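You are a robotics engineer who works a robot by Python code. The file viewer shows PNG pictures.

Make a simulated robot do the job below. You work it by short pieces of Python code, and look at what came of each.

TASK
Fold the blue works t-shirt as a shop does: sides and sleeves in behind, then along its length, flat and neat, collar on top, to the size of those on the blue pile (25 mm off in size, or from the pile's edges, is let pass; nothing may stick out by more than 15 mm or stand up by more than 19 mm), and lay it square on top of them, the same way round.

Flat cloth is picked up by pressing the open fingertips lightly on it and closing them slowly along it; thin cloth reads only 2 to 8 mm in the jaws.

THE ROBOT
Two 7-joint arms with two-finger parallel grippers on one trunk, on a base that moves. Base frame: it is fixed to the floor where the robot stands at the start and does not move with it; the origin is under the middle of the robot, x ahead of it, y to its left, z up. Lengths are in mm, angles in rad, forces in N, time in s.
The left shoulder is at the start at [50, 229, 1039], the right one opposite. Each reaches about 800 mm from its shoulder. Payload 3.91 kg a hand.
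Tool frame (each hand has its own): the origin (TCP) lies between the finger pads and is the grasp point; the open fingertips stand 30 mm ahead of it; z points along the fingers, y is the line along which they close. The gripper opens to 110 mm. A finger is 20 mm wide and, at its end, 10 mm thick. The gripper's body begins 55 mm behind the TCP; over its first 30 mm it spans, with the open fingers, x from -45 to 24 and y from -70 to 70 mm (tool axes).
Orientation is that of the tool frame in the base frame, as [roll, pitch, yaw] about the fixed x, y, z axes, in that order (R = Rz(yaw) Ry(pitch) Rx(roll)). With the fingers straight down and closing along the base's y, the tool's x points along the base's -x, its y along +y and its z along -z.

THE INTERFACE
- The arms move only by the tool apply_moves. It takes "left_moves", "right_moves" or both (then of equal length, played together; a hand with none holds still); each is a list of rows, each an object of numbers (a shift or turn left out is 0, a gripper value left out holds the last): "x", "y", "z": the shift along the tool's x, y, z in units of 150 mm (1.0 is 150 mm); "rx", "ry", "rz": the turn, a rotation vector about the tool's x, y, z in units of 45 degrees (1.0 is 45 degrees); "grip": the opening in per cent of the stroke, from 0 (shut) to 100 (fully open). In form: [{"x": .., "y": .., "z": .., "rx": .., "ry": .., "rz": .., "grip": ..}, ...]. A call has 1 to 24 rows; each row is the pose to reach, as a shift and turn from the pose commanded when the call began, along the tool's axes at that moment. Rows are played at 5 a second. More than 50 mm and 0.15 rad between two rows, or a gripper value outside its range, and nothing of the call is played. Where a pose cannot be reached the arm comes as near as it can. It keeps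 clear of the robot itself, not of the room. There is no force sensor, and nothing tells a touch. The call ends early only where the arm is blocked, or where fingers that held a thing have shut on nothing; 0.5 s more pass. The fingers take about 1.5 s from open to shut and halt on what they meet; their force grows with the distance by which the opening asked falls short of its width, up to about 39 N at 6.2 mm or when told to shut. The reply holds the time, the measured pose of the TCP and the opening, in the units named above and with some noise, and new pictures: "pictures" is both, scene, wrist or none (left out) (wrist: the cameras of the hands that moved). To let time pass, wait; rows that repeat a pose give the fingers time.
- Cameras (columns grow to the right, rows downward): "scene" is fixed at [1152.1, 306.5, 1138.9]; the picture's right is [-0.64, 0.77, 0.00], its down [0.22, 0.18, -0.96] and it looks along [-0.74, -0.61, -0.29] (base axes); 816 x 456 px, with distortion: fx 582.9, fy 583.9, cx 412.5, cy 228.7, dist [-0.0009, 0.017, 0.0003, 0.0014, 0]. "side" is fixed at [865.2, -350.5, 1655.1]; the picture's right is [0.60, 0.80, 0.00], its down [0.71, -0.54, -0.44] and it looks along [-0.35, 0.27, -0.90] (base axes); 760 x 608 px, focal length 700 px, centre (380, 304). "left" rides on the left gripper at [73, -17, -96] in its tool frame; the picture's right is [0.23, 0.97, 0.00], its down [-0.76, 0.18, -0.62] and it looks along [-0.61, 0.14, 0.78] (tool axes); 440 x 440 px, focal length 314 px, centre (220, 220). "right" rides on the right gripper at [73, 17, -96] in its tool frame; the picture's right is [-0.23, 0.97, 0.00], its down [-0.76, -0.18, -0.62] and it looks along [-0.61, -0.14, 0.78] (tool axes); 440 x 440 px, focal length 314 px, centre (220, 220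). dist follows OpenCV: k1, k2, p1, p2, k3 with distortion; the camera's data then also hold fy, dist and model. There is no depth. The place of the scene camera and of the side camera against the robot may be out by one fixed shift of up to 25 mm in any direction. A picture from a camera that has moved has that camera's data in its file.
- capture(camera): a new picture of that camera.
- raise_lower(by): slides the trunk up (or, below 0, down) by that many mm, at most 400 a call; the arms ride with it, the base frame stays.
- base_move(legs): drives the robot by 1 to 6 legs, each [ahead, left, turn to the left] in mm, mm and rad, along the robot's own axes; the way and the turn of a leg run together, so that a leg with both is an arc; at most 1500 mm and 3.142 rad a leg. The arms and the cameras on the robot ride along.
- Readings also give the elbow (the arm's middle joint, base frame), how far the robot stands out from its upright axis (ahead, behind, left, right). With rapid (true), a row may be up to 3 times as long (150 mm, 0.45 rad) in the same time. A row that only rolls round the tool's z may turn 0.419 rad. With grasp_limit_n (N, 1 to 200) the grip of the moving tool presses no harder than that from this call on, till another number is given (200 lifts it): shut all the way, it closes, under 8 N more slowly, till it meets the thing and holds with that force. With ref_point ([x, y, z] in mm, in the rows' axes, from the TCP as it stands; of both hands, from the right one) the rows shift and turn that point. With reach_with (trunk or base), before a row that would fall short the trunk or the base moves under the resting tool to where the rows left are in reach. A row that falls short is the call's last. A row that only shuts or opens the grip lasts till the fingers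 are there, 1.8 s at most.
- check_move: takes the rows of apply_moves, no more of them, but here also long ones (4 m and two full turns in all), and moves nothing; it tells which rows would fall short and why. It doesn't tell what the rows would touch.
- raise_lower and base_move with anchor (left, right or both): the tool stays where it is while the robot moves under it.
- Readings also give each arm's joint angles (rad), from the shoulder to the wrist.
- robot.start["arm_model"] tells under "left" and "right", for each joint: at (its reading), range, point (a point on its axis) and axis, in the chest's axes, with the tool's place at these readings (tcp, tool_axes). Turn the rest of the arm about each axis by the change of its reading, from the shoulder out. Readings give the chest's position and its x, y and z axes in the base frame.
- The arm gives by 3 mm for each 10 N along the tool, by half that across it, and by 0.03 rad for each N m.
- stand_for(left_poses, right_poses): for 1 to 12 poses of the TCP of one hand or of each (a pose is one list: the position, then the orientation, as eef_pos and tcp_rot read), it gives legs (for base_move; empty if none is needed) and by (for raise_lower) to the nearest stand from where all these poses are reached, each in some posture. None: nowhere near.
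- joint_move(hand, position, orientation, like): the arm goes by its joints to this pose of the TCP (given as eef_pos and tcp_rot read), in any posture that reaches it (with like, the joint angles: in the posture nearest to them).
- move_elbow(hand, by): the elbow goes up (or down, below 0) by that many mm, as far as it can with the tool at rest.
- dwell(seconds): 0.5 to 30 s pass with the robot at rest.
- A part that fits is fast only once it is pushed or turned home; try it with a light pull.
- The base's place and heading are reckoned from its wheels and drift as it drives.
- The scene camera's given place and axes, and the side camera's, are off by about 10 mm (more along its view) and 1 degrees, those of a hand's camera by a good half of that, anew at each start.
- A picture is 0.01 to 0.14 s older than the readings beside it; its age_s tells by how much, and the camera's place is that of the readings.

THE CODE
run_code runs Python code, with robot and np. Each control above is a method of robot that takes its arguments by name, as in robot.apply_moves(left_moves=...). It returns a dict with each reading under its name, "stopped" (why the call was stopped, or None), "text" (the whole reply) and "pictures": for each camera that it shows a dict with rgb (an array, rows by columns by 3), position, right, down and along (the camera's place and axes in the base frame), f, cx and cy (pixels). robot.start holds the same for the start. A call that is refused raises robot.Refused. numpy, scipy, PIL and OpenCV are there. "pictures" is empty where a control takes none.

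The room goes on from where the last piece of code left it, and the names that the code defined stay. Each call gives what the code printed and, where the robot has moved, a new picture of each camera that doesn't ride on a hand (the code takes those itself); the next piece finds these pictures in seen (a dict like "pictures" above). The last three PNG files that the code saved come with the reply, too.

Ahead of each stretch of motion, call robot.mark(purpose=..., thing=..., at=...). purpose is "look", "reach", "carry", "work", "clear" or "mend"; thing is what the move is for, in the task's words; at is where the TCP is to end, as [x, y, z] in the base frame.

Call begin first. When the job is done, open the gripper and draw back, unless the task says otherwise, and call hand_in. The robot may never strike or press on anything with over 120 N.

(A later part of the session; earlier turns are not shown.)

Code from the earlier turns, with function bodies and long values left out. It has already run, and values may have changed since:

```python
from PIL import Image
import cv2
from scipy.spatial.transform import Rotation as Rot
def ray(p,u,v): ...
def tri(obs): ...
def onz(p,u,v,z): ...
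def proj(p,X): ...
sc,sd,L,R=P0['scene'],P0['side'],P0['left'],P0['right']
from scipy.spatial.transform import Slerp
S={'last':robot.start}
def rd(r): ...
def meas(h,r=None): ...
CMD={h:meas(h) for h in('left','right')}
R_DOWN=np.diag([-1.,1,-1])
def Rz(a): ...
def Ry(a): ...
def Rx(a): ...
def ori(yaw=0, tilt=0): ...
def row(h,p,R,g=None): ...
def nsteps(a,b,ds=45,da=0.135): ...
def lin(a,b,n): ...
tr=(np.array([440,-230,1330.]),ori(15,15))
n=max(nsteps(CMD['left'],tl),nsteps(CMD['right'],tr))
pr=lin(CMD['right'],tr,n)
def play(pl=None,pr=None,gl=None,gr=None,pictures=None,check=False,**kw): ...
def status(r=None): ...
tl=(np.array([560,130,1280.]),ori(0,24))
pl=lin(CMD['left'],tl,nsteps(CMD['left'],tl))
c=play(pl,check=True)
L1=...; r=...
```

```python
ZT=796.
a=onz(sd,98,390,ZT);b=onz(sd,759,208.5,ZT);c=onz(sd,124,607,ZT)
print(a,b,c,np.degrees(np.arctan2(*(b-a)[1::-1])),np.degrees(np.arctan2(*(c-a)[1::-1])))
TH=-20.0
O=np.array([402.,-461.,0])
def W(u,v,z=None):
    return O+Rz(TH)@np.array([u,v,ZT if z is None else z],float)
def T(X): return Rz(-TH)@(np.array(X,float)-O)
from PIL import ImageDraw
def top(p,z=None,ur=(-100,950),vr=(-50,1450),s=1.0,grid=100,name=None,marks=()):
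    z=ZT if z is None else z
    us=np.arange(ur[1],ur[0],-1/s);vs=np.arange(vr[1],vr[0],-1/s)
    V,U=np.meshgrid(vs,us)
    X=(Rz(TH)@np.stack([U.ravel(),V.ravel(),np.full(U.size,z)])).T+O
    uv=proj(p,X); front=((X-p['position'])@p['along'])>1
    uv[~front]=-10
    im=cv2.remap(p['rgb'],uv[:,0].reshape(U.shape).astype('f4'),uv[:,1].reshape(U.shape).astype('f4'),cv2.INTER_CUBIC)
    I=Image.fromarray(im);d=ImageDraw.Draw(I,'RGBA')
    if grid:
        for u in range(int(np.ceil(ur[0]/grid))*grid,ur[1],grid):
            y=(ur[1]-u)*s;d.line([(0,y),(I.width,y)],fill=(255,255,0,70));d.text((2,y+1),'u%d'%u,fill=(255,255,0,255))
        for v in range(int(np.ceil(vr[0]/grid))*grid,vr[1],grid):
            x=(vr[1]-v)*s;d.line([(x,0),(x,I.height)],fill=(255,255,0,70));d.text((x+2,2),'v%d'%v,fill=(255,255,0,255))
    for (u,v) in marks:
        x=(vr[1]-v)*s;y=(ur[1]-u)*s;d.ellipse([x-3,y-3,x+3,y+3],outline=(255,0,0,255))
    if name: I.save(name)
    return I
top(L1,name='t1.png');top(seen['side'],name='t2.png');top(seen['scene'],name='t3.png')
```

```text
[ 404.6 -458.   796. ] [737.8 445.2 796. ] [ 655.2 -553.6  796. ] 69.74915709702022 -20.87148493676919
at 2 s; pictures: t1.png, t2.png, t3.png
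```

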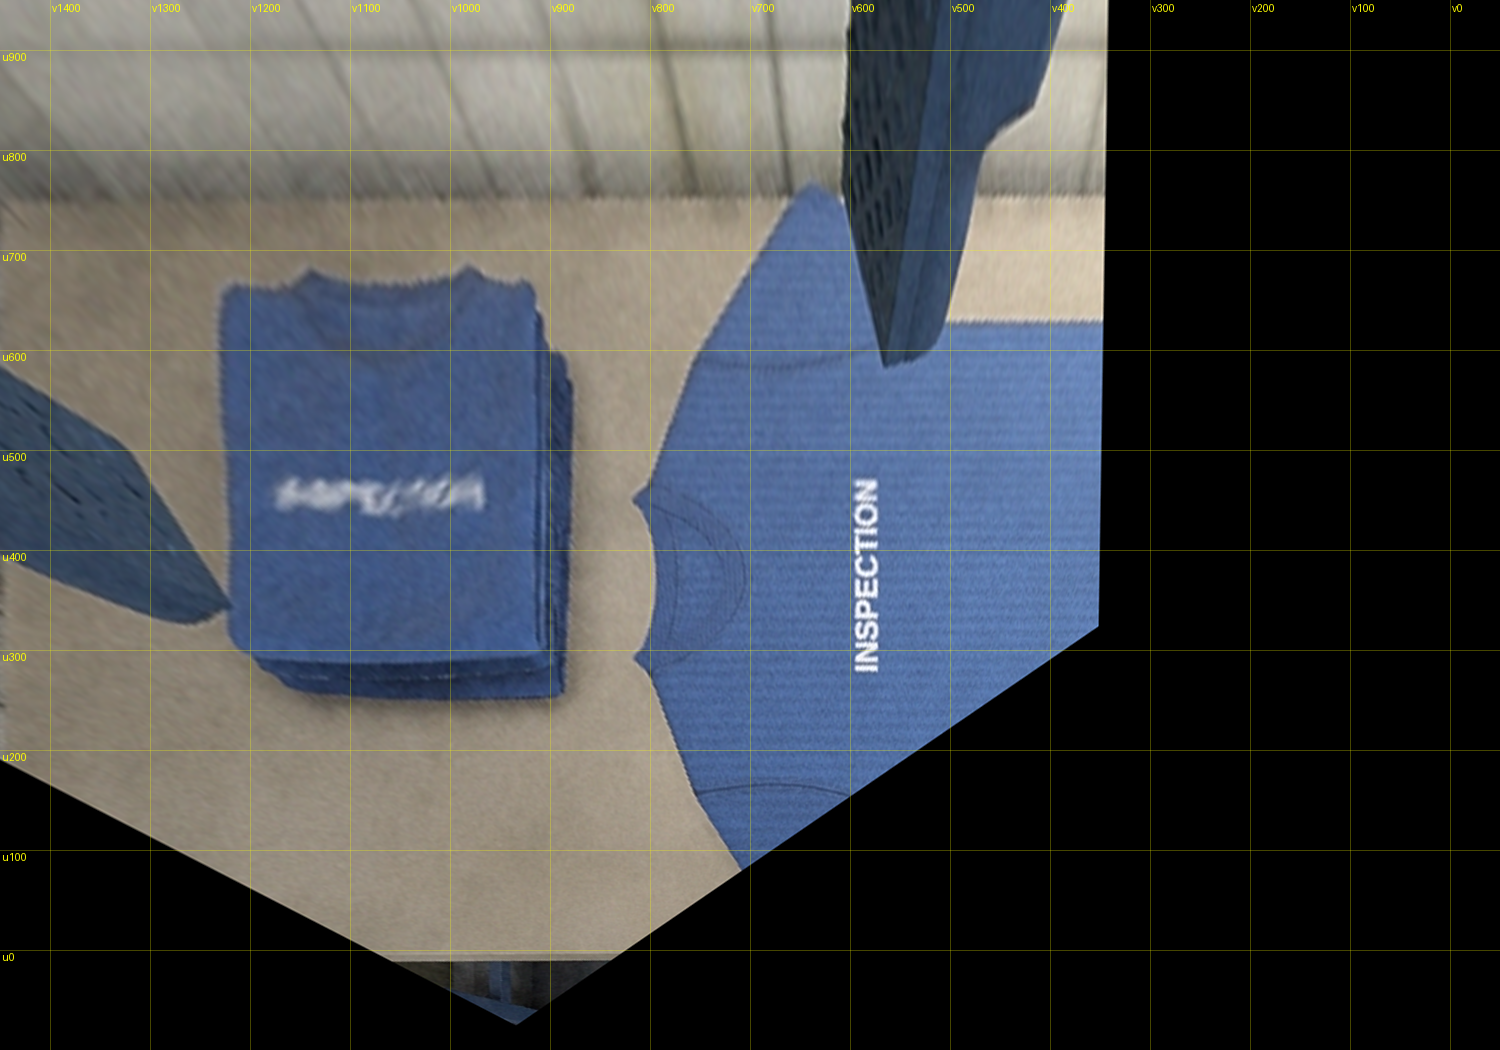

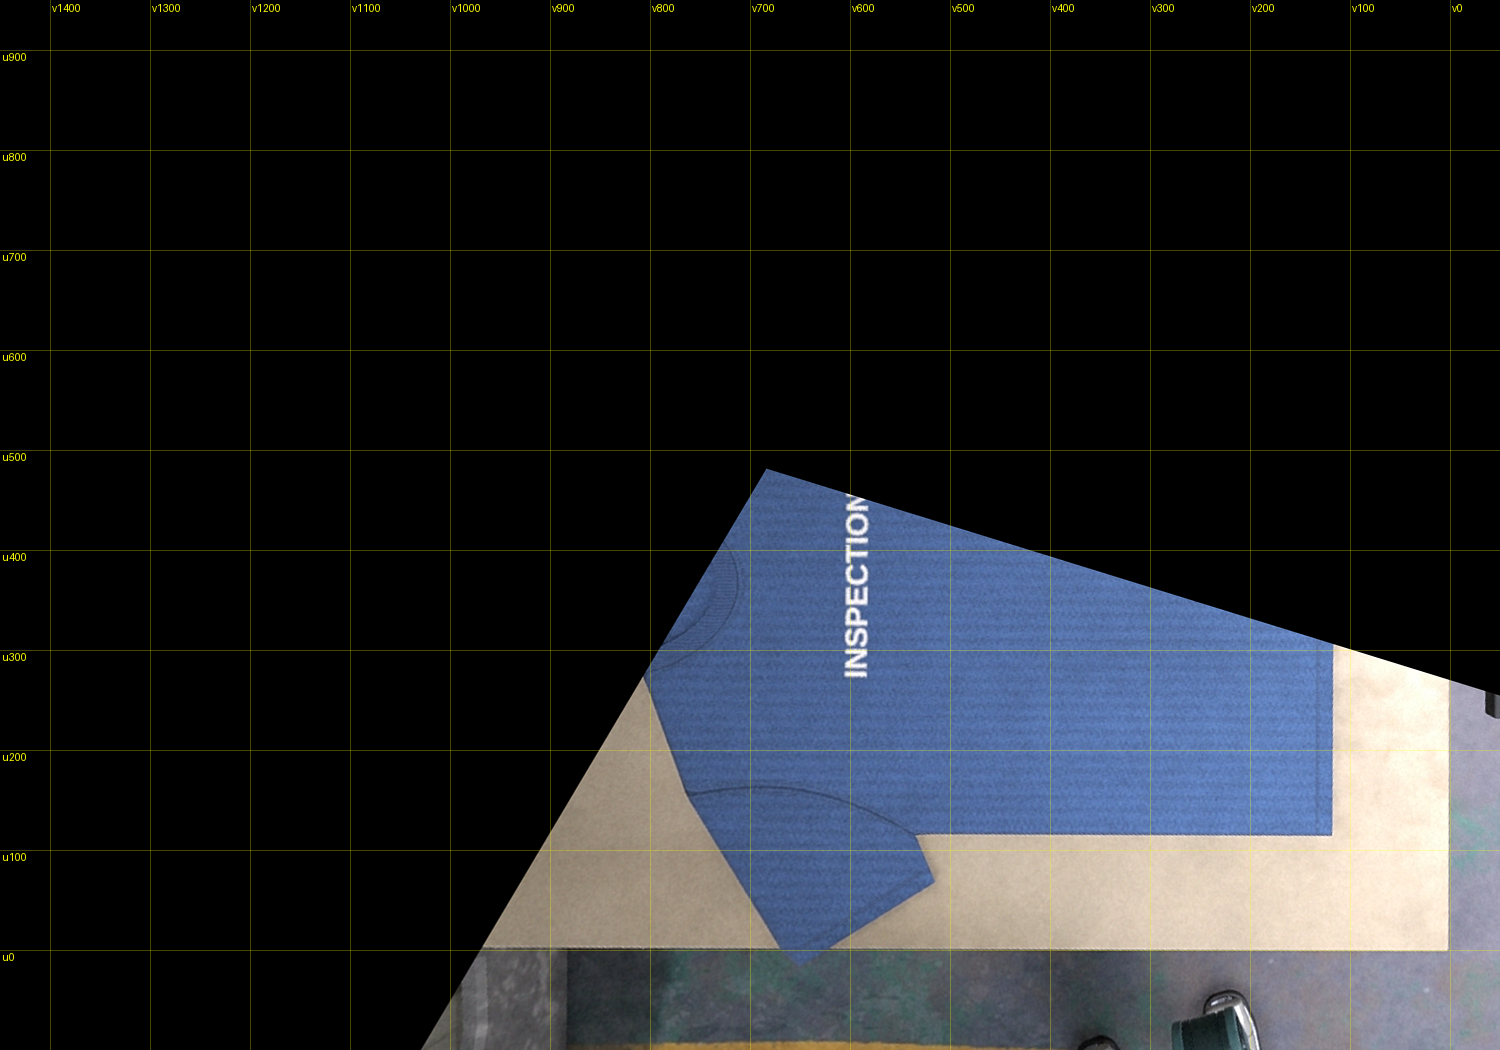

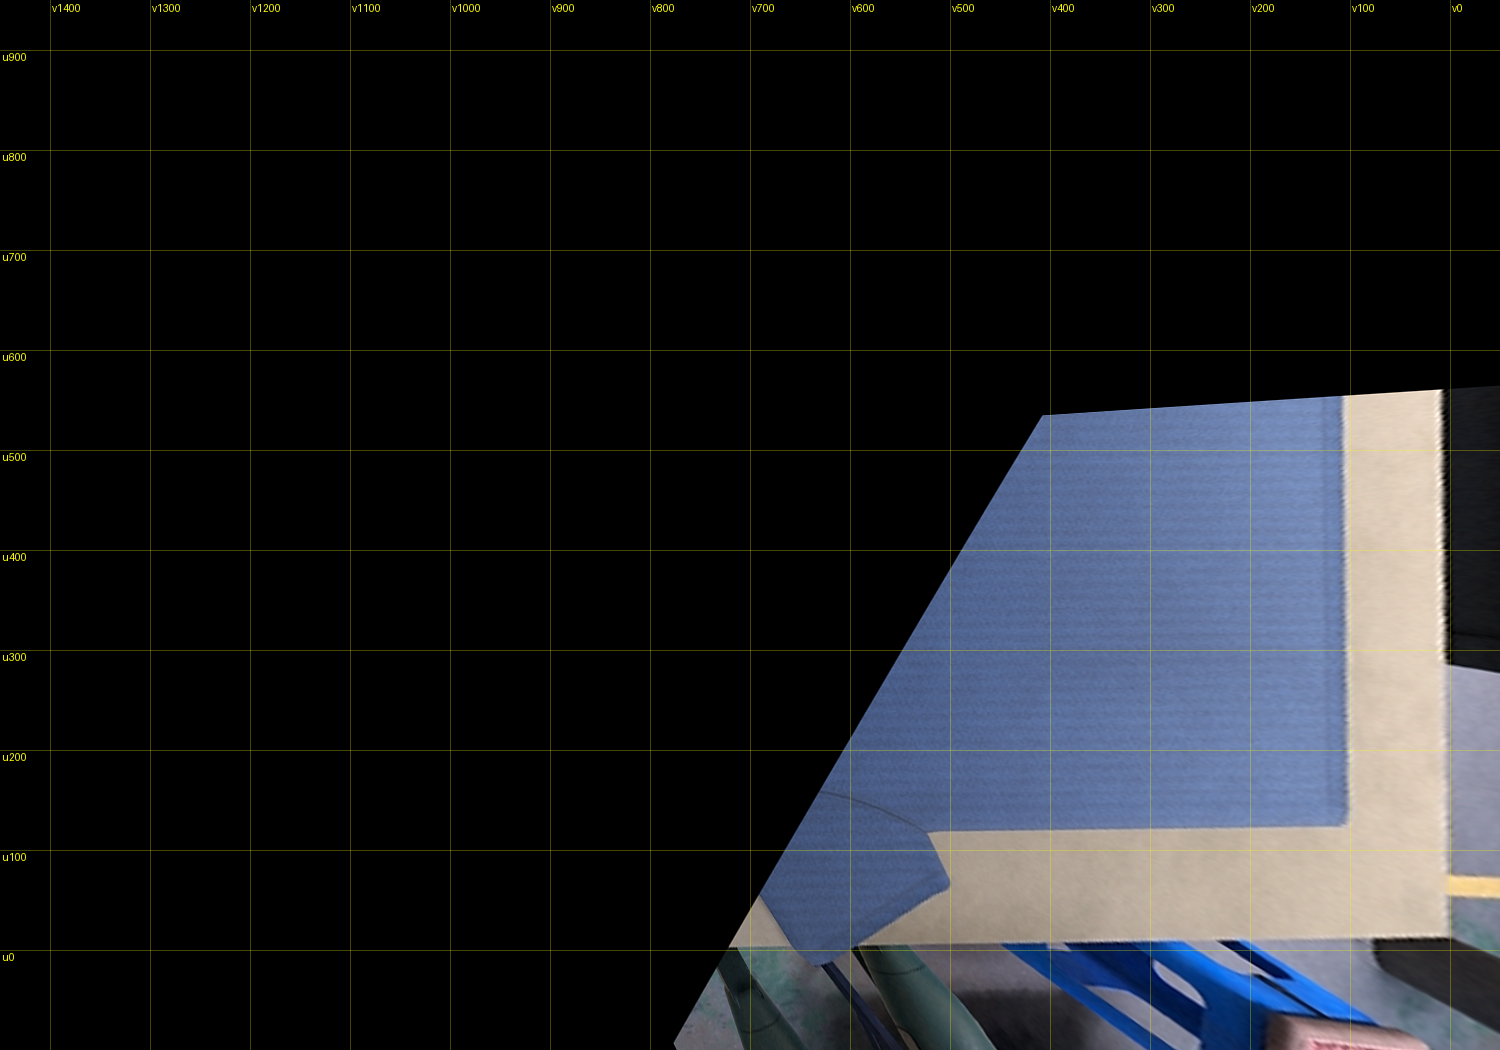

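```python
from scipy.optimize import least_squares
AM=robot.start['arm_model']
def fk(h,q,full=False):
    m=AM[h];Rm=np.eye(3);t=np.zeros(3);pts=[];axs=[]
    for i in range(7):
        a=np.array(m['axis'][i]);a=a/np.linalg.norm(a);p=np.array(m['point'][i])
        pts.append(Rm@p+t);axs.append(Rm@a)
        Ri=cv2.Rodrigues(a*(q[i]-m['at'][i]))[0]
        t=Rm@(p-Ri@p)+t;Rm=Rm@Ri
    P=Rm@np.array(m['tcp'])+t;RR=Rm@np.array(m['tool_axes']).T
    return (P,RR,np.array(pts),np.array(axs)) if full else (P,RR)
for h in('left','right'):
    print(fk(h,S['last'][h+'_joint angles'])[0]+S['last']['chest position'],S['last'][h+'_eef_pos'])
def ik(h,p,Rm,q0,it=60,mid=0.02):
    rg=np.array(AM[h]['range']);q=np.array(q0,float)
    for k in range(it):
        P,RR,pts,axs=fk(h,q,True)
        e=np.r_[(p-P)/300,Rot.from_matrix(Rm@RR.T).as_rotvec()]
        J=np.r_[np.cross(axs,P-pts).T/300,axs.T]
        Jp=J.T@np.linalg.inv(J@J.T+1e-3*np.eye(6))
        lo=q-rg[:,0];hi=rg[:,1]-q
        g=np.exp(-lo/0.25)-np.exp(-hi/0.25)
        dq=Jp@e+(np.eye(7)-Jp@J)@(g*0.15 if k<it-10 else 0*g)
        dq*=min(1,0.3/max(1e-9,np.abs(dq).max()))
        q=np.clip(q+dq,rg[:,0],rg[:,1])
    P,RR,pts,axs=fk(h,q,True)
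    return q,np.linalg.norm(p-P),Rot.from_matrix(Rm@RR.T).magnitude(),np.min(np.r_[q-rg[:,0],rg[:,1]-q]),pts[3]
def simpath(h,way,stand,q0,verbose=True):
    # way: list of (u,v,z,R in table frame); stand (u,v,zchest,yaw)
    c=np.array(stand[:3],float);Rb=Rz(stand[3]);q=np.array(q0);cur=fk(h,q);out=[]
    for w in way:
        tg=(Rb.T@(np.array(w[:3],float)-c),Rb.T@w[3])
        worst=0
        for pp in lin(cur,tg,nsteps(cur,tg,70,0.25)):
            q,e,a,mg,el=ik(h,pp[0],pp[1],q,it=18);worst=max(worst,e)
        cur=tg;out.append((worst,mg))
        if verbose: print(h,np.array(w[:3]),'err %.0f worst %.0f ang %.2f margin %.2f'%(e,worst,a,mg),np.round(q,2).tolist(),'elb',Rb@el+c)
    return q,out
# walls
for uv in[(575,2),(708,220)]: print('plinth',T(onz(sd,*uv,0)))
for uv in[(345,475),(0,610)]: print('table left edge',T(onz(L1,440-uv[0]/2.5,440-uv[1]/2.5,ZT)))
print('cam',T(L1['position']),'robot',T([0,0,0]))
for st in[(-260,452,1039,0),(-260,452,1160,0)]:
  print(st)
  for h,v,yw in(('left',770,90),('right',135,-90)):
    way=[(233,v,900,ori(yw)),(233,v,826,ori(yw)),(350,v,1100,ori(yw)),(55,v,835,ori(yw)),(335,v,826,ori(yw)),(75,v,1095,ori(yw)),(335,v,835,ori(yw))]
    simpath(h,way,st,S['last'][h+'_joint angles'])
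```

```text
[ 559.9  130.7 1279.5] [559.8, 130.6, 1279.7]
[ 383.8 -287.9 1083. ] [383.9, -288.1, 1083.1]
plinth [-1274.   1464.8     0. ]
plinth [-365.6 1461.9    0. ]
table left edge [ 738.6 1456.8  796. ]
table left edge [ 193.3 1457.6  796. ]
cam [-148.1  558.7 1338.8] robot [-535.4  295.7    0. ]
(-260, 452, 1039, 0)
left [233 770 900] err 0 worst 0 ang 0.00 margin 0.53 [2.01, 0.93, -2.03, 1.6, -1.32, 1.47, -0.98] elb [ -26.5  919.6 1115.7]
left [233 770 826] err 0 worst 0 ang 0.00 margin 0.59 [1.81, 0.95, -1.98, 1.61, -1.44, 1.36, -0.96] elb [ -18.6  922.6 1077.6]
left [ 350  770 1100] err 11 worst 11 ang 0.01 margin 0.08 [2.05, 0.3, -1.9, 0.33, -1.24, 1.93, -1.55] elb [  60.7  754.  1172.6]
left [ 55 770 835] err 0 worst 0 ang 0.00 margin 0.19 [1.91, 1.44, -1.99, 2.32, -1.59, 1.49, -0.7] elb [-152.5  986.  1050.9]
left [335 770 826] err 0 worst 0 ang 0.00 margin 0.57 [1.65, 0.65, -1.82, 1.01, -1.41, 1.43, -1.22] elb [  48.4  852.7 1053.9]
left [  75  770 1095] err 0 worst 0 ang 0.00 margin 0.02 [2.51, 1.15, -1.85, 1.9, -1.0, 1.99, -0.75] elb [-120.7  955.9 1152.6]
left [335 770 835] err 0 worst 0 ang 0.00 margin 0.60 [1.71, 0.64, -1.92, 1.02, -1.33, 1.41, -1.23] elb [  48.7  850.3 1069.1]
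right [233 135 900] err 0 worst 0 ang 0.00 margin 0.20 [-0.84, 2.37, 0.64, 1.6, -1.05, 1.23, -1.08] elb [ -27.5   14.7 1179.7]
right [233 135 826] err 0 worst 0 ang 0.00 margin 0.17 [-0.99, 2.38, 0.6, 1.61, -1.12, 1.06, -1.05] elb [  -7.    17.6 1153.7]
right [ 350  135 1100] err 135 worst 135 ang 0.27 margin 0.00 [-1.08, 2.57, 1.16, 0.38, -1.16, 1.91, -1.53] elb [  31.6   69.5 1159.8]
right [ 55 135 835] err 0 worst 0 ang 0.00 margin 0.19 [-0.54, 1.86, 0.39, 2.32, -1.51, 1.28, -0.7] elb [-145.2  -72.3 1110.3]
right [335 135 826] err 46 worst 46 ang 0.10 margin 0.00 [-1.15, 2.57, 0.68, 1.03, -0.9, 1.18, -1.33] elb [  40.1   64.7 1133.3]
right [  75  135 1095] err 0 worst 0 ang 0.00 margin 0.25 [-0.14, 2.16, 0.64, 1.9, -0.85, 1.75, -0.93] elb [-168.6  -27.8 1217.6]
right [335 135 835] err 40 worst 40 ang 0.09 margin 0.00 [-1.15, 2.57, 0.7, 1.03, -0.91, 1.2, -1.33] elb [  40.2   65.  1133.6]
(-260, 452, 1160, 0)
left [233 770 900] err 0 worst 0 ang 0.00 margin 0.57 [1.72, 0.93, -2.0, 1.58, -1.48, 1.26, -0.95] elb [ -11.8  919.2 1180.6]
left [233 770 826] err 0 worst 0 ang 0.00 margin 0.63 [1.5, 0.89, -1.94, 1.5, -1.58, 1.15, -0.96] elb [  -2.3  911.  1139. ]
left [ 350  770 1100] err 0 worst 0 ang 0.00 margin 0.29 [1.88, 0.52, -1.8, 0.76, -1.33, 1.72, -1.35] elb [  57.   817.1 1241.5]
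left [ 55 770 835] err 0 worst 0 ang 0.00 margin 0.31 [1.46, 1.35, -1.97, 2.21, -1.91, 1.19, -0.64] elb [-125.6  979.4 1142.9]
left [335 770 826] err 0 worst 0 ang 0.00 margin 0.74 [1.37, 0.58, -1.72, 0.86, -1.53, 1.27, -1.28] elb [  54.7  833.6 1104. ]
left [  75  770 1095] err 0 worst 0 ang 0.00 margin 0.17 [2.04, 1.33, -1.63, 2.16, -1.25, 1.83, -0.7] elb [-126.   977.2 1201. ]
left [335 770 835] err 0 worst 0 ang 0.00 margin 0.75 [1.42, 0.58, -1.79, 0.88, -1.48, 1.26, -1.27] elb [  55.8  835.4 1115.3]
right [233 135 900] err 0 worst 0 ang 0.00 margin 0.08 [-1.07, 2.43, 0.54, 1.58, -1.11, 0.94, -1.05] elb [   9.9   28.  1260.7]
right [233 135 826] err 29 worst 29 ang 0.05 margin 0.00 [-1.15, 2.56, 0.4, 1.5, -1.0, 0.71, -1.11] elb [  38.2   59.4 1250.3]
right [ 350  135 1100] err 46 worst 46 ang 0.09 margin 0.00 [-1.14, 2.57, 1.0, 0.78, -1.05, 1.61, -1.37] elb [  38.9   68.3 1263.1]
right [ 55 135 835] err 0 worst 0 ang 0.00 margin 0.21 [-0.94, 2.15, 0.24, 2.21, -1.78, 0.76, -0.49] elb [ -58.7  -34.4 1245.7]
right [335 135 826] err 147 worst 147 ang 0.28 margin 0.00 [-1.15, 2.57, 0.49, 1.02, -0.73, 0.9, -1.4] elb [  39.4   62.1 1251.7]
right [  75  135 1095] err 0 worst 43 ang 0.00 margin 0.35 [-0.21, 2.04, 0.45, 2.16, -1.08, 1.49, -0.85] elb [-161.5  -49.9 1300.4]
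right [335 135 835] err 139 worst 139 ang 0.27 margin 0.00 [-1.15, 2.57, 0.51, 1.02, -0.74, 0.92, -1.39] elb [  39.5   62.3 1251.9]
at 2 s; pictures: none, as the robot has not moved
```

```python
st=(-250,452,1140,0)
qg=[1.72, 0.93, -2.0, 1.58, -1.48, 1.26, -0.95]
qs={}
for h,v,yw in(('left',770,90),('right',135,-90)):
    way=[(233,v,930,ori(yw)),(233,v,826,ori(yw)),(350,v,1100,ori(yw)),(55,v,835,ori(yw)),(335,v,826,ori(yw)),(75,v,1095,ori(yw)),(335,v,835,ori(yw))]
    qs[h],_=simpath(h,way,st,qg)
qa=np.array(S['last']['right_joint angles'])
qb,*_=ik('right',np.array([233+250,135-452,960-1140.]),ori(-90),qg);print(qb.round(2).tolist())
for t in np.linspace(0,1,9):
    P,RR,pts,_=fk('right',qa+(qb-qa)*t,True);print(round(t,2),P+st[:3],np.round(RR[:,2],2).tolist(),pts[3]+st[:3])
print('step3')
ql,_=simpath('left',[(200,600,950,ori(135)),(75,462,830,ori(180)),(190,570,1200,ori(135)),(300,577,1250,ori(90))],st,qs['left'])
qr,_=simpath('right',[(320,300,950,ori(-45)),(315,462,830,ori(0)),(330,420,1200,ori(-45)),(300,337,1250,ori(-90))],st,qs['right'])
for st2 in [(-200,950,1200,0),(-200,1020,1200,0)]:
  print(st2)
  simpath('left',[(350,1140,1250,Ry(-20)@ori(90)),(570,1140,1200,Ry(-55)@ori(90)),(400,1140,1020,Ry(-45)@ori(90)),(250,1140,875,Ry(-40)@ori(90))],st2,ql)
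  simpath('right',[(350,900,1250,Ry(-20)@ori(-90)),(570,900,1200,Ry(-55)@ori(-90)),(400,900,1020,Ry(-45)@ori(-90)),(250,900,875,Ry(-40)@ori(-90))],st2,qr)
# robot body near the table
for nm,o in {'pelvis front':[(sd,200,85),(sc,680,268)],'knee L':[(sd,368,205),(sc,705,450)]}.items(): print(nm,tri(o))
```

```text
left [233 770 930] err 0 worst 0 ang 0.00 margin 0.62 [1.79, 0.99, -1.94, 1.65, -1.46, 1.38, -0.94] elb [ -16.3  929.1 1174. ]
left [233 770 826] err 0 worst 0 ang 0.00 margin 0.64 [1.54, 0.94, -1.92, 1.57, -1.59, 1.19, -0.93] elb [  -2.5  920.4 1127. ]
left [ 350  770 1100] err 0 worst 0 ang 0.00 margin 0.26 [1.93, 0.54, -1.82, 0.8, -1.31, 1.74, -1.32] elb [  59.7  823.7 1233. ]
left [ 55 770 835] err 0 worst 0 ang 0.00 margin 0.24 [1.53, 1.4, -1.98, 2.27, -1.88, 1.24, -0.65] elb [-129.6  983.3 1128.9]
left [335 770 826] err 0 worst 0 ang 0.00 margin 0.72 [1.42, 0.64, -1.74, 0.99, -1.53, 1.29, -1.22] elb [  57.   850.2 1097.8]
left [  75  770 1095] err 0 worst 0 ang 0.00 margin 0.13 [2.12, 1.33, -1.64, 2.16, -1.19, 1.88, -0.69] elb [-119.7  977.3 1187.4]
left [335 770 835] err 0 worst 0 ang 0.00 margin 0.73 [1.48, 0.64, -1.82, 1.0, -1.47, 1.27, -1.22] elb [  58.4  850.9 1110.6]
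right [233 135 930] err 0 worst 0 ang 0.00 margin 0.63 [1.79, 0.98, -1.94, 1.66, -1.46, 1.38, -0.93] elb [ -15.8  -24.8 1174.1]
right [233 135 826] err 0 worst 0 ang 0.00 margin 0.64 [1.54, 0.94, -1.92, 1.57, -1.59, 1.19, -0.93] elb [  -2.   -16.1 1126.9]
right [ 350  135 1100] err 0 worst 0 ang 0.00 margin 0.26 [1.93, 0.54, -1.82, 0.81, -1.31, 1.74, -1.32] elb [  59.9   80.4 1233. ]
right [ 55 135 835] err 0 worst 0 ang 0.00 margin 0.24 [1.53, 1.4, -1.98, 2.27, -1.88, 1.24, -0.64] elb [-128.6  -79.1 1128.8]
right [335 135 826] err 0 worst 0 ang 0.00 margin 0.72 [1.42, 0.64, -1.74, 0.99, -1.53, 1.29, -1.22] elb [  57.3   54.1 1097.8]
right [  75  135 1095] err 0 worst 0 ang 0.00 margin 0.13 [2.12, 1.33, -1.64, 2.16, -1.19, 1.88, -0.68] elb [-119.   -73.1 1187.8]
right [335 135 835] err 0 worst 0 ang 0.00 margin 0.73 [1.48, 0.64, -1.82, 1.0, -1.47, 1.27, -1.21] elb [  58.6   53.4 1110.6]
[1.8, 1.0, -1.85, 1.66, -1.46, 1.48, -0.93]
0.0 [ 133.9  163.9 1184.8] [0.0, 0.01, -1.0] [-123.1    7.7 1350.4]
0.12 [ 123.    71.1 1179.5] [0.09, 0.07, -0.99] [-177.6  -29.6 1319.5]
0.25 [ 108.1    6.9 1144.4] [0.14, 0.17, -0.98] [-211.5  -58.6 1270.7]
0.38 [ 105.6  -19.7 1089.5] [0.15, 0.27, -0.95] [-219.2  -77.9 1215. ]
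0.5 [ 121.    -9.4 1032.4] [0.13, 0.36, -0.93] [-200.7  -86.7 1164.5]
0.62 [148.8  28.  987.5] [0.07, 0.4, -0.92] [-161.3  -85.1 1130.4]
0.75 [179.3  76.2 960.9] [0.01, 0.36, -0.93] [-110.2  -73.7 1119.9]
0.88 [207.2 116.9 951.8] [-0.03, 0.22, -0.97] [ -59.1  -53.8 1135.9]
1.0 [233. 135. 960.] [0.0, 0.0, -1.0] [ -19.   -26.9 1176. ]
step3
left [200 600 950] err 0 worst 0 ang 0.00 margin 0.57 [1.73, 0.67, -1.78, 1.81, -1.47, 1.44, 0.33] elb [  51.9  858.9 1177.4]
left [ 75 462 830] err 0 worst 0 ang 0.00 margin 0.55 [1.48, 0.28, -1.89, 1.97, -1.79, 1.29, 1.73] elb [ 101.5  748.3 1107.5]
left [ 190  570 1200] err 0 worst 0 ang 0.00 margin 0.21 [2.24, 0.49, -1.71, 1.49, -1.0, 1.79, 0.24] elb [  24.3  808.7 1312.8]
left [ 300  577 1250] err 0 worst 0 ang 0.00 margin 0.07 [2.23, 0.11, -1.95, 0.63, -0.95, 1.93, -1.06] elb [  50.5  697.2 1322.9]
right [320 300 950] err 0 worst 0 ang 0.00 margin 0.53 [1.67, 0.44, -1.75, 1.2, -1.44, 1.48, -1.6] elb [  88.3  110.1 1165.2]
right [315 462 830] err 0 worst 0 ang 0.00 margin 0.35 [1.42, -0.05, -1.77, 0.77, -1.54, 1.33, -2.31] elb [ 104.5  259.  1090. ]
right [ 330  420 1200] err 7 worst 7 ang 0.01 margin 0.01 [2.02, -0.3, -1.76, 0.04, -1.21, 1.98, -1.98] elb [  62.8  334.7 1262.4]
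right [ 300  337 1250] err 0 worst 0 ang 0.00 margin 0.07 [2.22, 0.08, -1.95, 0.61, -0.95, 1.93, -1.06] elb [  51.5  215.4 1322.2]
(-200, 950, 1200, 0)
left [ 350 1140 1250] err 0 worst 0 ang 0.00 margin 0.55 [2.3, 0.56, -1.97, 1.4, -1.22, 1.45, -0.82] elb [  57.3 1329.2 1375.9]
left [ 570 1140 1200] err 0 worst 0 ang 0.00 margin 0.71 [1.87, 0.32, -1.85, 0.81, -1.77, 0.8, -0.9] elb [ 138.7 1257.4 1283.5]
left [ 400 1140 1020] err 0 worst 0 ang 0.00 margin 0.57 [1.73, 0.73, -1.92, 1.76, -2.29, 0.98, -0.23] elb [  91.  1372.5 1230.6]
left [ 250 1140  875] err 0 worst 0 ang 0.00 margin 0.07 [1.35, 0.87, -1.98, 2.12, -2.79, 1.14, 0.12] elb [  57.1 1404.  1145.6]
right [ 350  900 1250] err 0 worst 0 ang 0.00 margin 0.57 [2.27, 0.21, -1.94, 1.22, -1.15, 1.43, -0.65] elb [  89.5  674.6 1392.4]
right [ 570  900 1200] err 0 worst 0 ang 0.00 margin 0.32 [1.84, -0.08, -1.88, 0.48, -1.74, 0.86, -0.84] elb [ 148.4  764.2 1274.8]
right [ 400  900 1020] err 0 worst 0 ang 0.00 margin 0.60 [1.76, 0.32, -1.96, 1.59, -2.24, 1.09, -0.01] elb [ 146.2  640.7 1248. ]
right [250 900 875] err 0 worst 0 ang 0.00 margin 0.26 [1.48, 0.33, -2.09, 1.95, -2.6, 1.3, 0.42] elb [ 146.4  635.8 1162.5]
(-200, 1020, 1200, 0)
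left [ 350 1140 1250] err 0 worst 0 ang 0.00 margin 0.57 [2.29, 0.4, -1.95, 1.34, -1.18, 1.44, -0.72] elb [  75.5 1351.6 1387.4]
left [ 570 1140 1200] err 0 worst 0 ang 0.00 margin 0.55 [1.87, 0.15, -1.88, 0.72, -1.78, 0.83, -0.81] elb [ 147.5 1276.4 1285.1]
left [ 400 1140 1020] err 0 worst 0 ang 0.00 margin 0.58 [1.75, 0.53, -1.95, 1.7, -2.28, 1.04, -0.09] elb [ 123.5 1390.2 1241.4]
left [ 250 1140  875] err 0 worst 0 ang 0.00 margin 0.15 [1.43, 0.6, -2.07, 2.06, -2.72, 1.25, 0.3] elb [ 112.4 1408.7 1154.4]
right [ 350  900 1250] err 0 worst 0 ang 0.00 margin 0.57 [2.29, 0.4, -1.96, 1.34, -1.18, 1.43, -0.72] elb [  75.3  688.5 1387.7]
right [ 570  900 1200] err 0 worst 0 ang 0.00 margin 0.55 [1.87, 0.15, -1.88, 0.72, -1.78, 0.83, -0.81] elb [ 147.5  763.7 1285.1]
right [ 400  900 1020] err 0 worst 0 ang 0.00 margin 0.58 [1.75, 0.53, -1.95, 1.7, -2.28, 1.04, -0.09] elb [ 123.7  649.9 1241.4]
right [250 900 875] err 0 worst 0 ang 0.00 margin 0.15 [1.43, 0.6, -2.07, 2.06, -2.72, 1.25, 0.3] elb [ 112.6  631.4 1154.3]
pelvis front (array([-106.3,  -21.8,  682.7]), [32.5, 32.5])
knee L (array([193.6, 136.2, 483.1]), [22.4, 22.4])
at 2 s; pictures: none, as the robot has not moved
```

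```python
def base_pose(r=None):
    return np.array((r or S['last'])['robot x, y, heading'],float)
def leg_to(u,v,yaw=0):
    x,y,th=base_pose();tg=W(u,v);dth=np.radians(TH+yaw)-th
    d=Rz(-np.degrees(th))[:2,:2]@(tg[:2]-[x,y])
    if abs(dth)>1e-4:
        V=np.array([[np.sin(dth),-(1-np.cos(dth))],[1-np.cos(dth),np.sin(dth)]])/dth
        d=np.linalg.solve(V,d)
    return [float(d[0]),float(d[1]),float(dth)]
def sync():
    for h in('left','right'): CMD[h]=meas(h)
def mark(p,thing,at): robot.mark(purpose=p,thing=thing,at=[float(x) for x in at])
def TO(yaw=0,lean=0): return Rz(TH)@Ry(-lean)@ori(yaw)
SH='blue works t-shirt'
mark('reach',SH,W(233,770,930))
rd(robot.raise_lower(by=100))
lg=leg_to(-250,452);print(lg)
r=rd(robot.base_move(legs=[lg]));print(r['stopped']);sync();status()
print(T(np.r_[base_pose()[:2],0]),r['stands out'])
for c in('left','right'):
    p=robot.capture(camera=c)['pictures'][c];S[c+'2']=p
    top(p,name=c+'2.png')
```

```text
[311.051317453236, 102.82108750185674, -0.3480658503988659]
None
left [ 900.4  -16.  1379.8] err [0. 0. 0.] ang 0.0 grip 110.0 q [2.379, 0.01, -1.815, 0.365, -1.208, 1.852, -2.786] elb [652.1, 158.8, 1360.1]
right [ 594.8 -351.8 1182.4] err [0. 0. 0.] ang 0.0 grip 110.0 q [-0.279, 2.334, 0.628, 1.794, -0.803, 1.597, -2.548] elb [300.0, -414.2, 1349.1]
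t 6.0 base [328.0, 47.6, -0.344] chest [329.0, 48.3, 1139.5]
[-243.5  452.6    0. ] [580.0, 300.0, 300.0, 520.0]
at 6 s; pictures: scene, side, left2.png, right2.png
```

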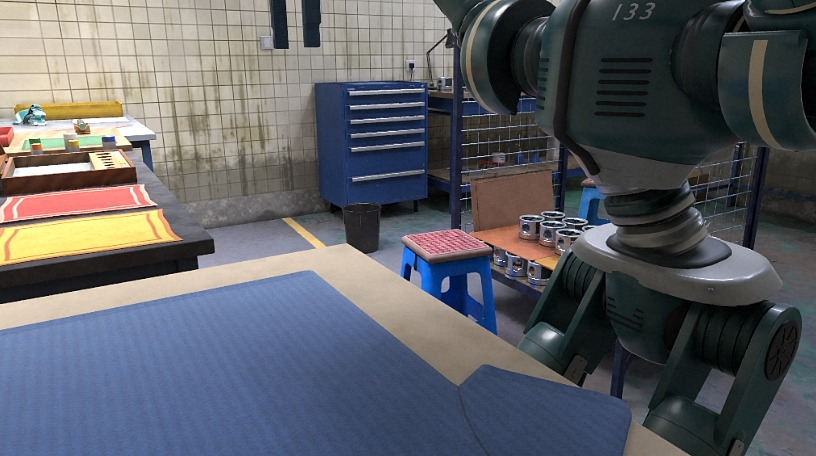

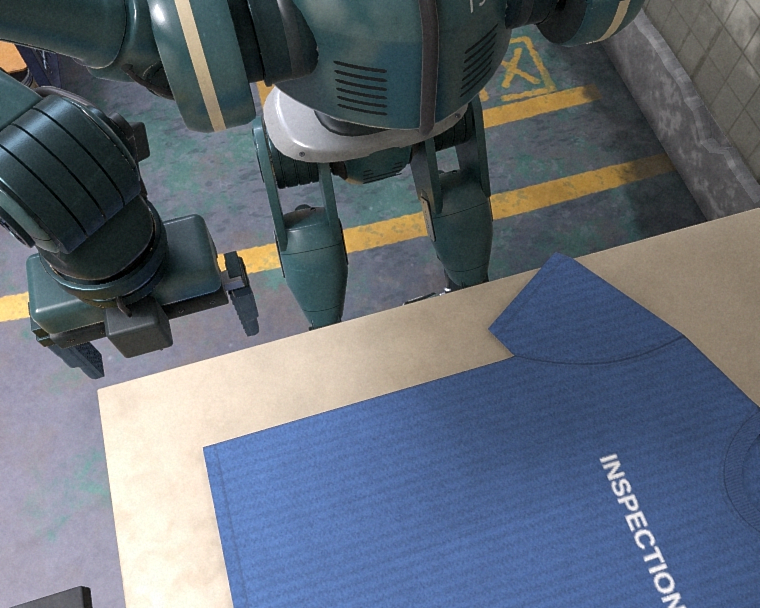

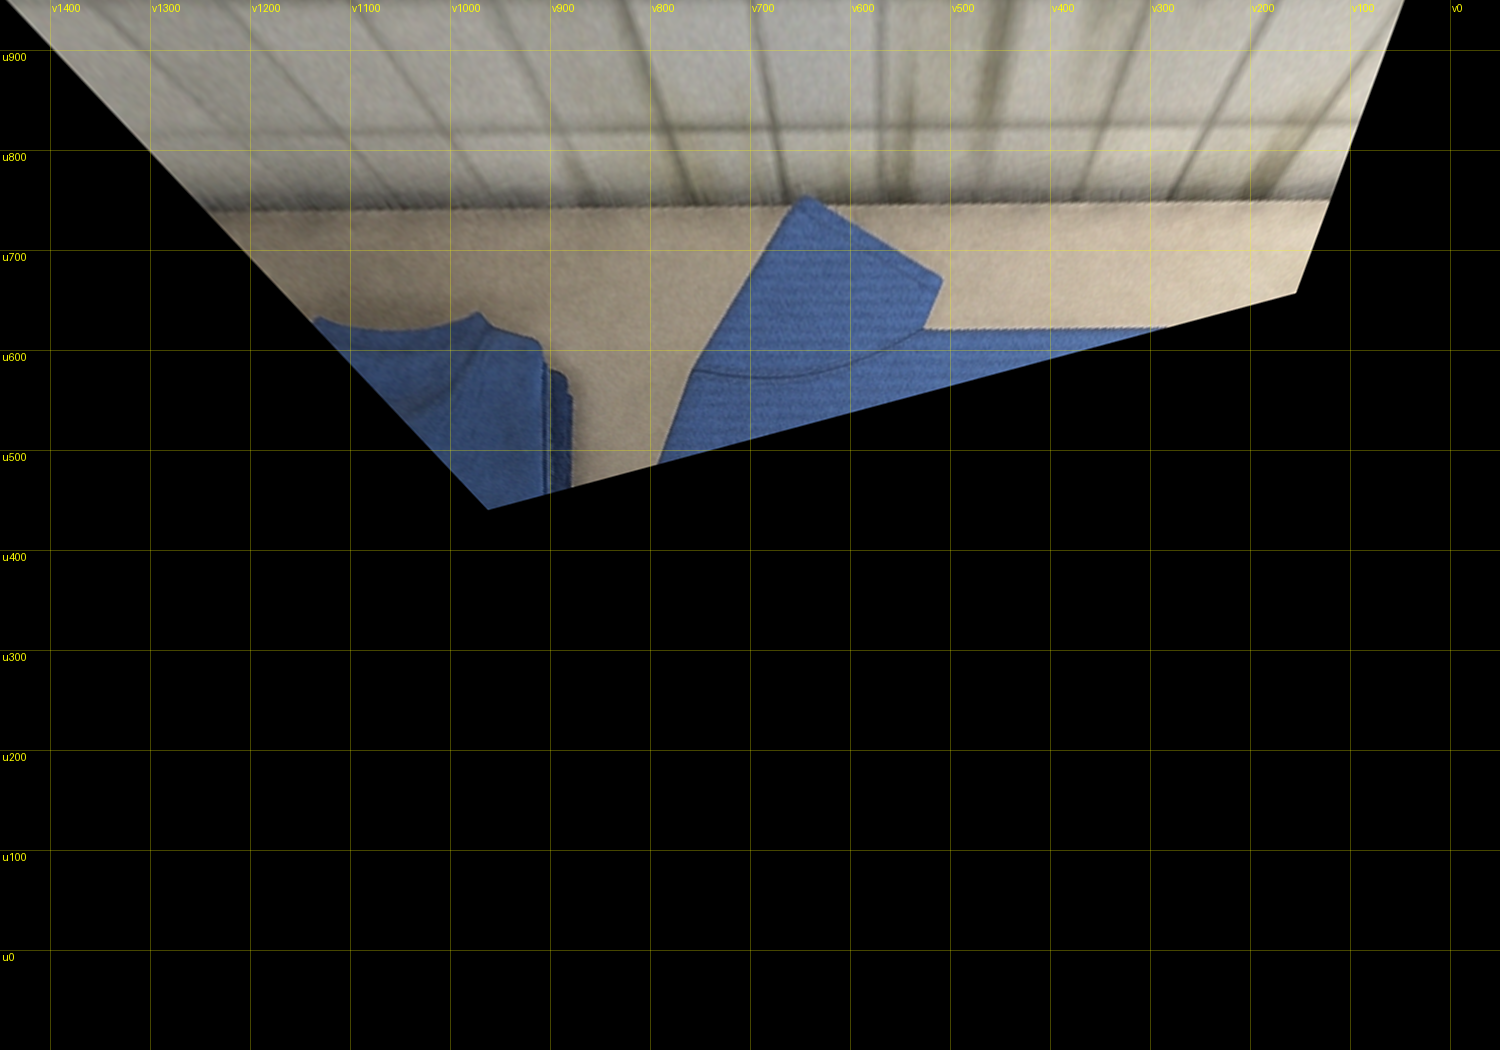

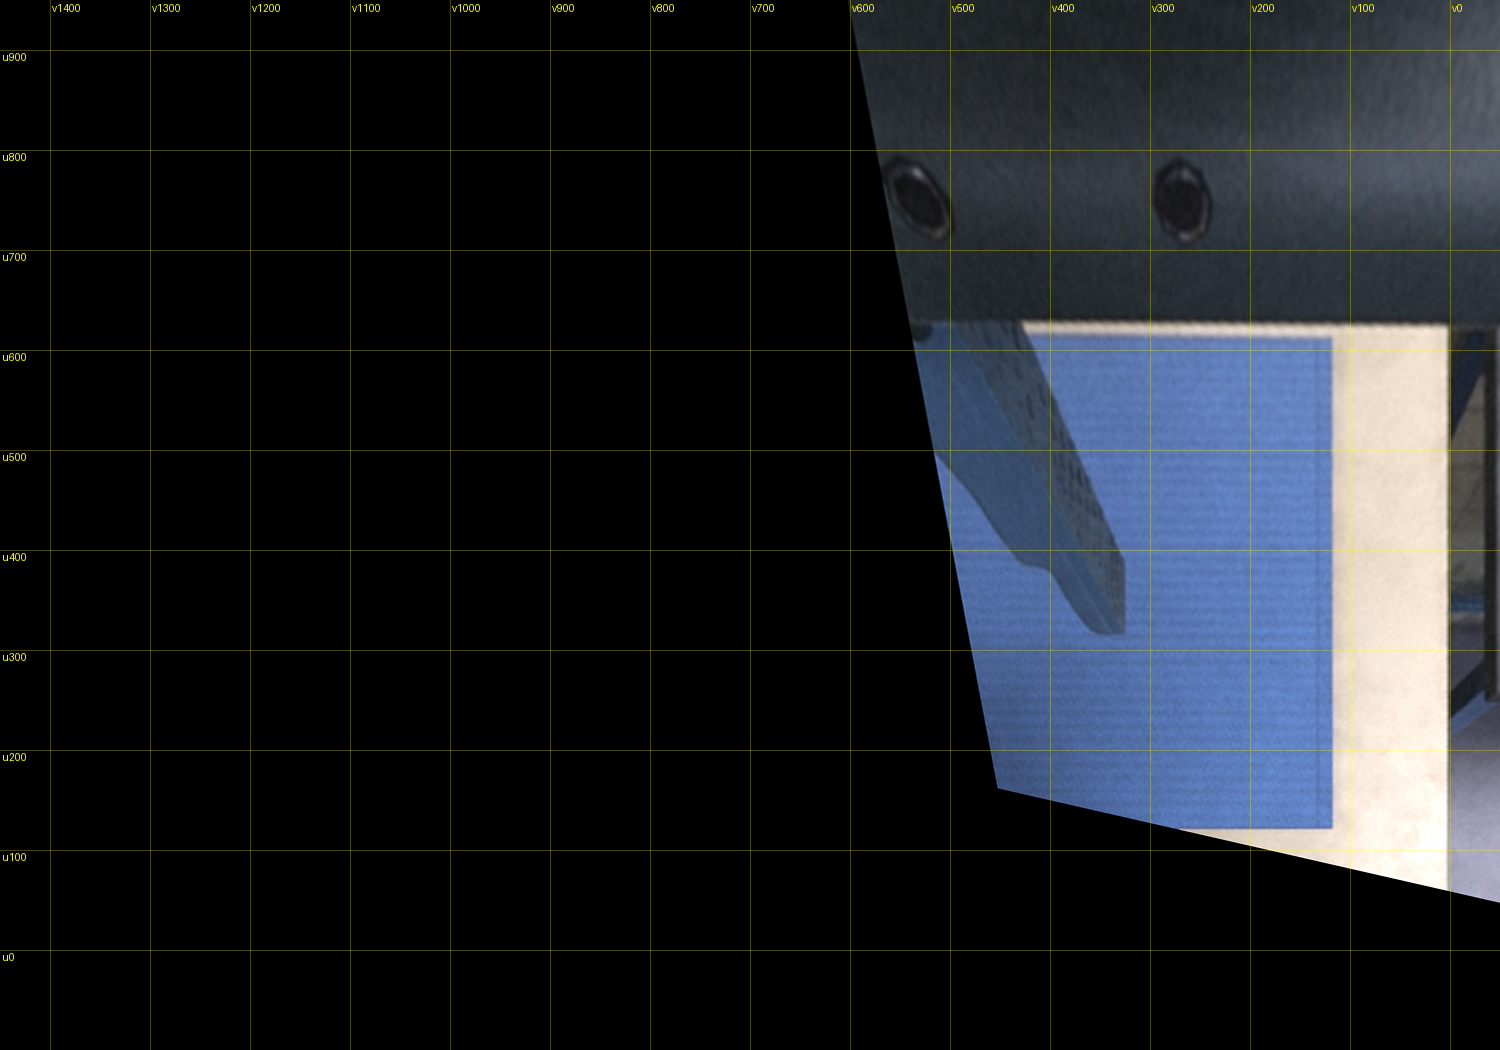

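```python
def eul(Rm): return [float(x) for x in Rot.from_matrix(Rm).as_euler('xyz')]
mark('reach',SH,W(233,140,940))
r=rd(robot.joint_move(hand='right',position=[float(x) for x in W(233,140,940)],orientation=eul(TO(-90)),like=[1.8,1.0,-1.85,1.66,-1.46,1.48,-0.93]))
print(r['stopped']);CMD['right']=(W(233,140,940),TO(-90));status()
tl=(W(272,680,1170),Rz(TH)@ori(45,8))
pl=lin(CMD['left'],tl,nsteps(CMD['left'],tl))
c=play(pl,check=True);print(c)
if 'fall short' not in c:
    mark('reach',SH,W(233,770,930))
    r=play(pl,pictures='wrist');status()
    S['left3']=r['pictures']['left']
    S['right3']=robot.capture(camera='right')['pictures']['right']
    Image.fromarray(S['left3']['rgb']).rotate(180).resize((1100,1100),Image.LANCZOS).save('l3.png')
    Image.fromarray(S['right3']['rgb']).rotate(180).resize((1100,1100),Image.LANCZOS).save('r3.png')
```

```text
None
left [ 900.5  -16.1 1379.9] err [ 0.1 -0.1  0.1] ang 0.0 grip 110.0 q [2.377, 0.009, -1.817, 0.361, -1.206, 1.852, -2.787] elb [652.9, 158.9, 1360.1]
right [ 668.8 -409.3  940.4] err [-0.  -0.2  0.4] ang 0.003 grip 110.0 q [1.717, 1.031, -1.794, 1.702, -1.508, 1.464, -0.906] elb [378.9, -484.1, 1161.1]
t 10.3 base [328.5, 47.6, -0.344] chest [329.1, 48.4, 1139.4]
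every row is in reach
left [ 889.5   84.8 1169.9] err [-0.7 -0.2 -0.1] ang 0.005 grip 110.0 q [2.279, 0.578, -1.984, 1.374, -1.15, 1.681, -1.672] elb [702.1, 322.1, 1309.3]
right [ 668.9 -409.4  940.2] err [ 0.1 -0.3  0.2] ang 0.006 grip 110.0 q [1.714, 1.03, -1.792, 1.7, -1.508, 1.463, -0.909] elb [378.9, -484.1, 1161.1]
t 12.1 base [328.5, 47.6, -0.344] chest [328.9, 48.3, 1139.6]
at 12 s; pictures: scene, side, l3.png, r3.png
```

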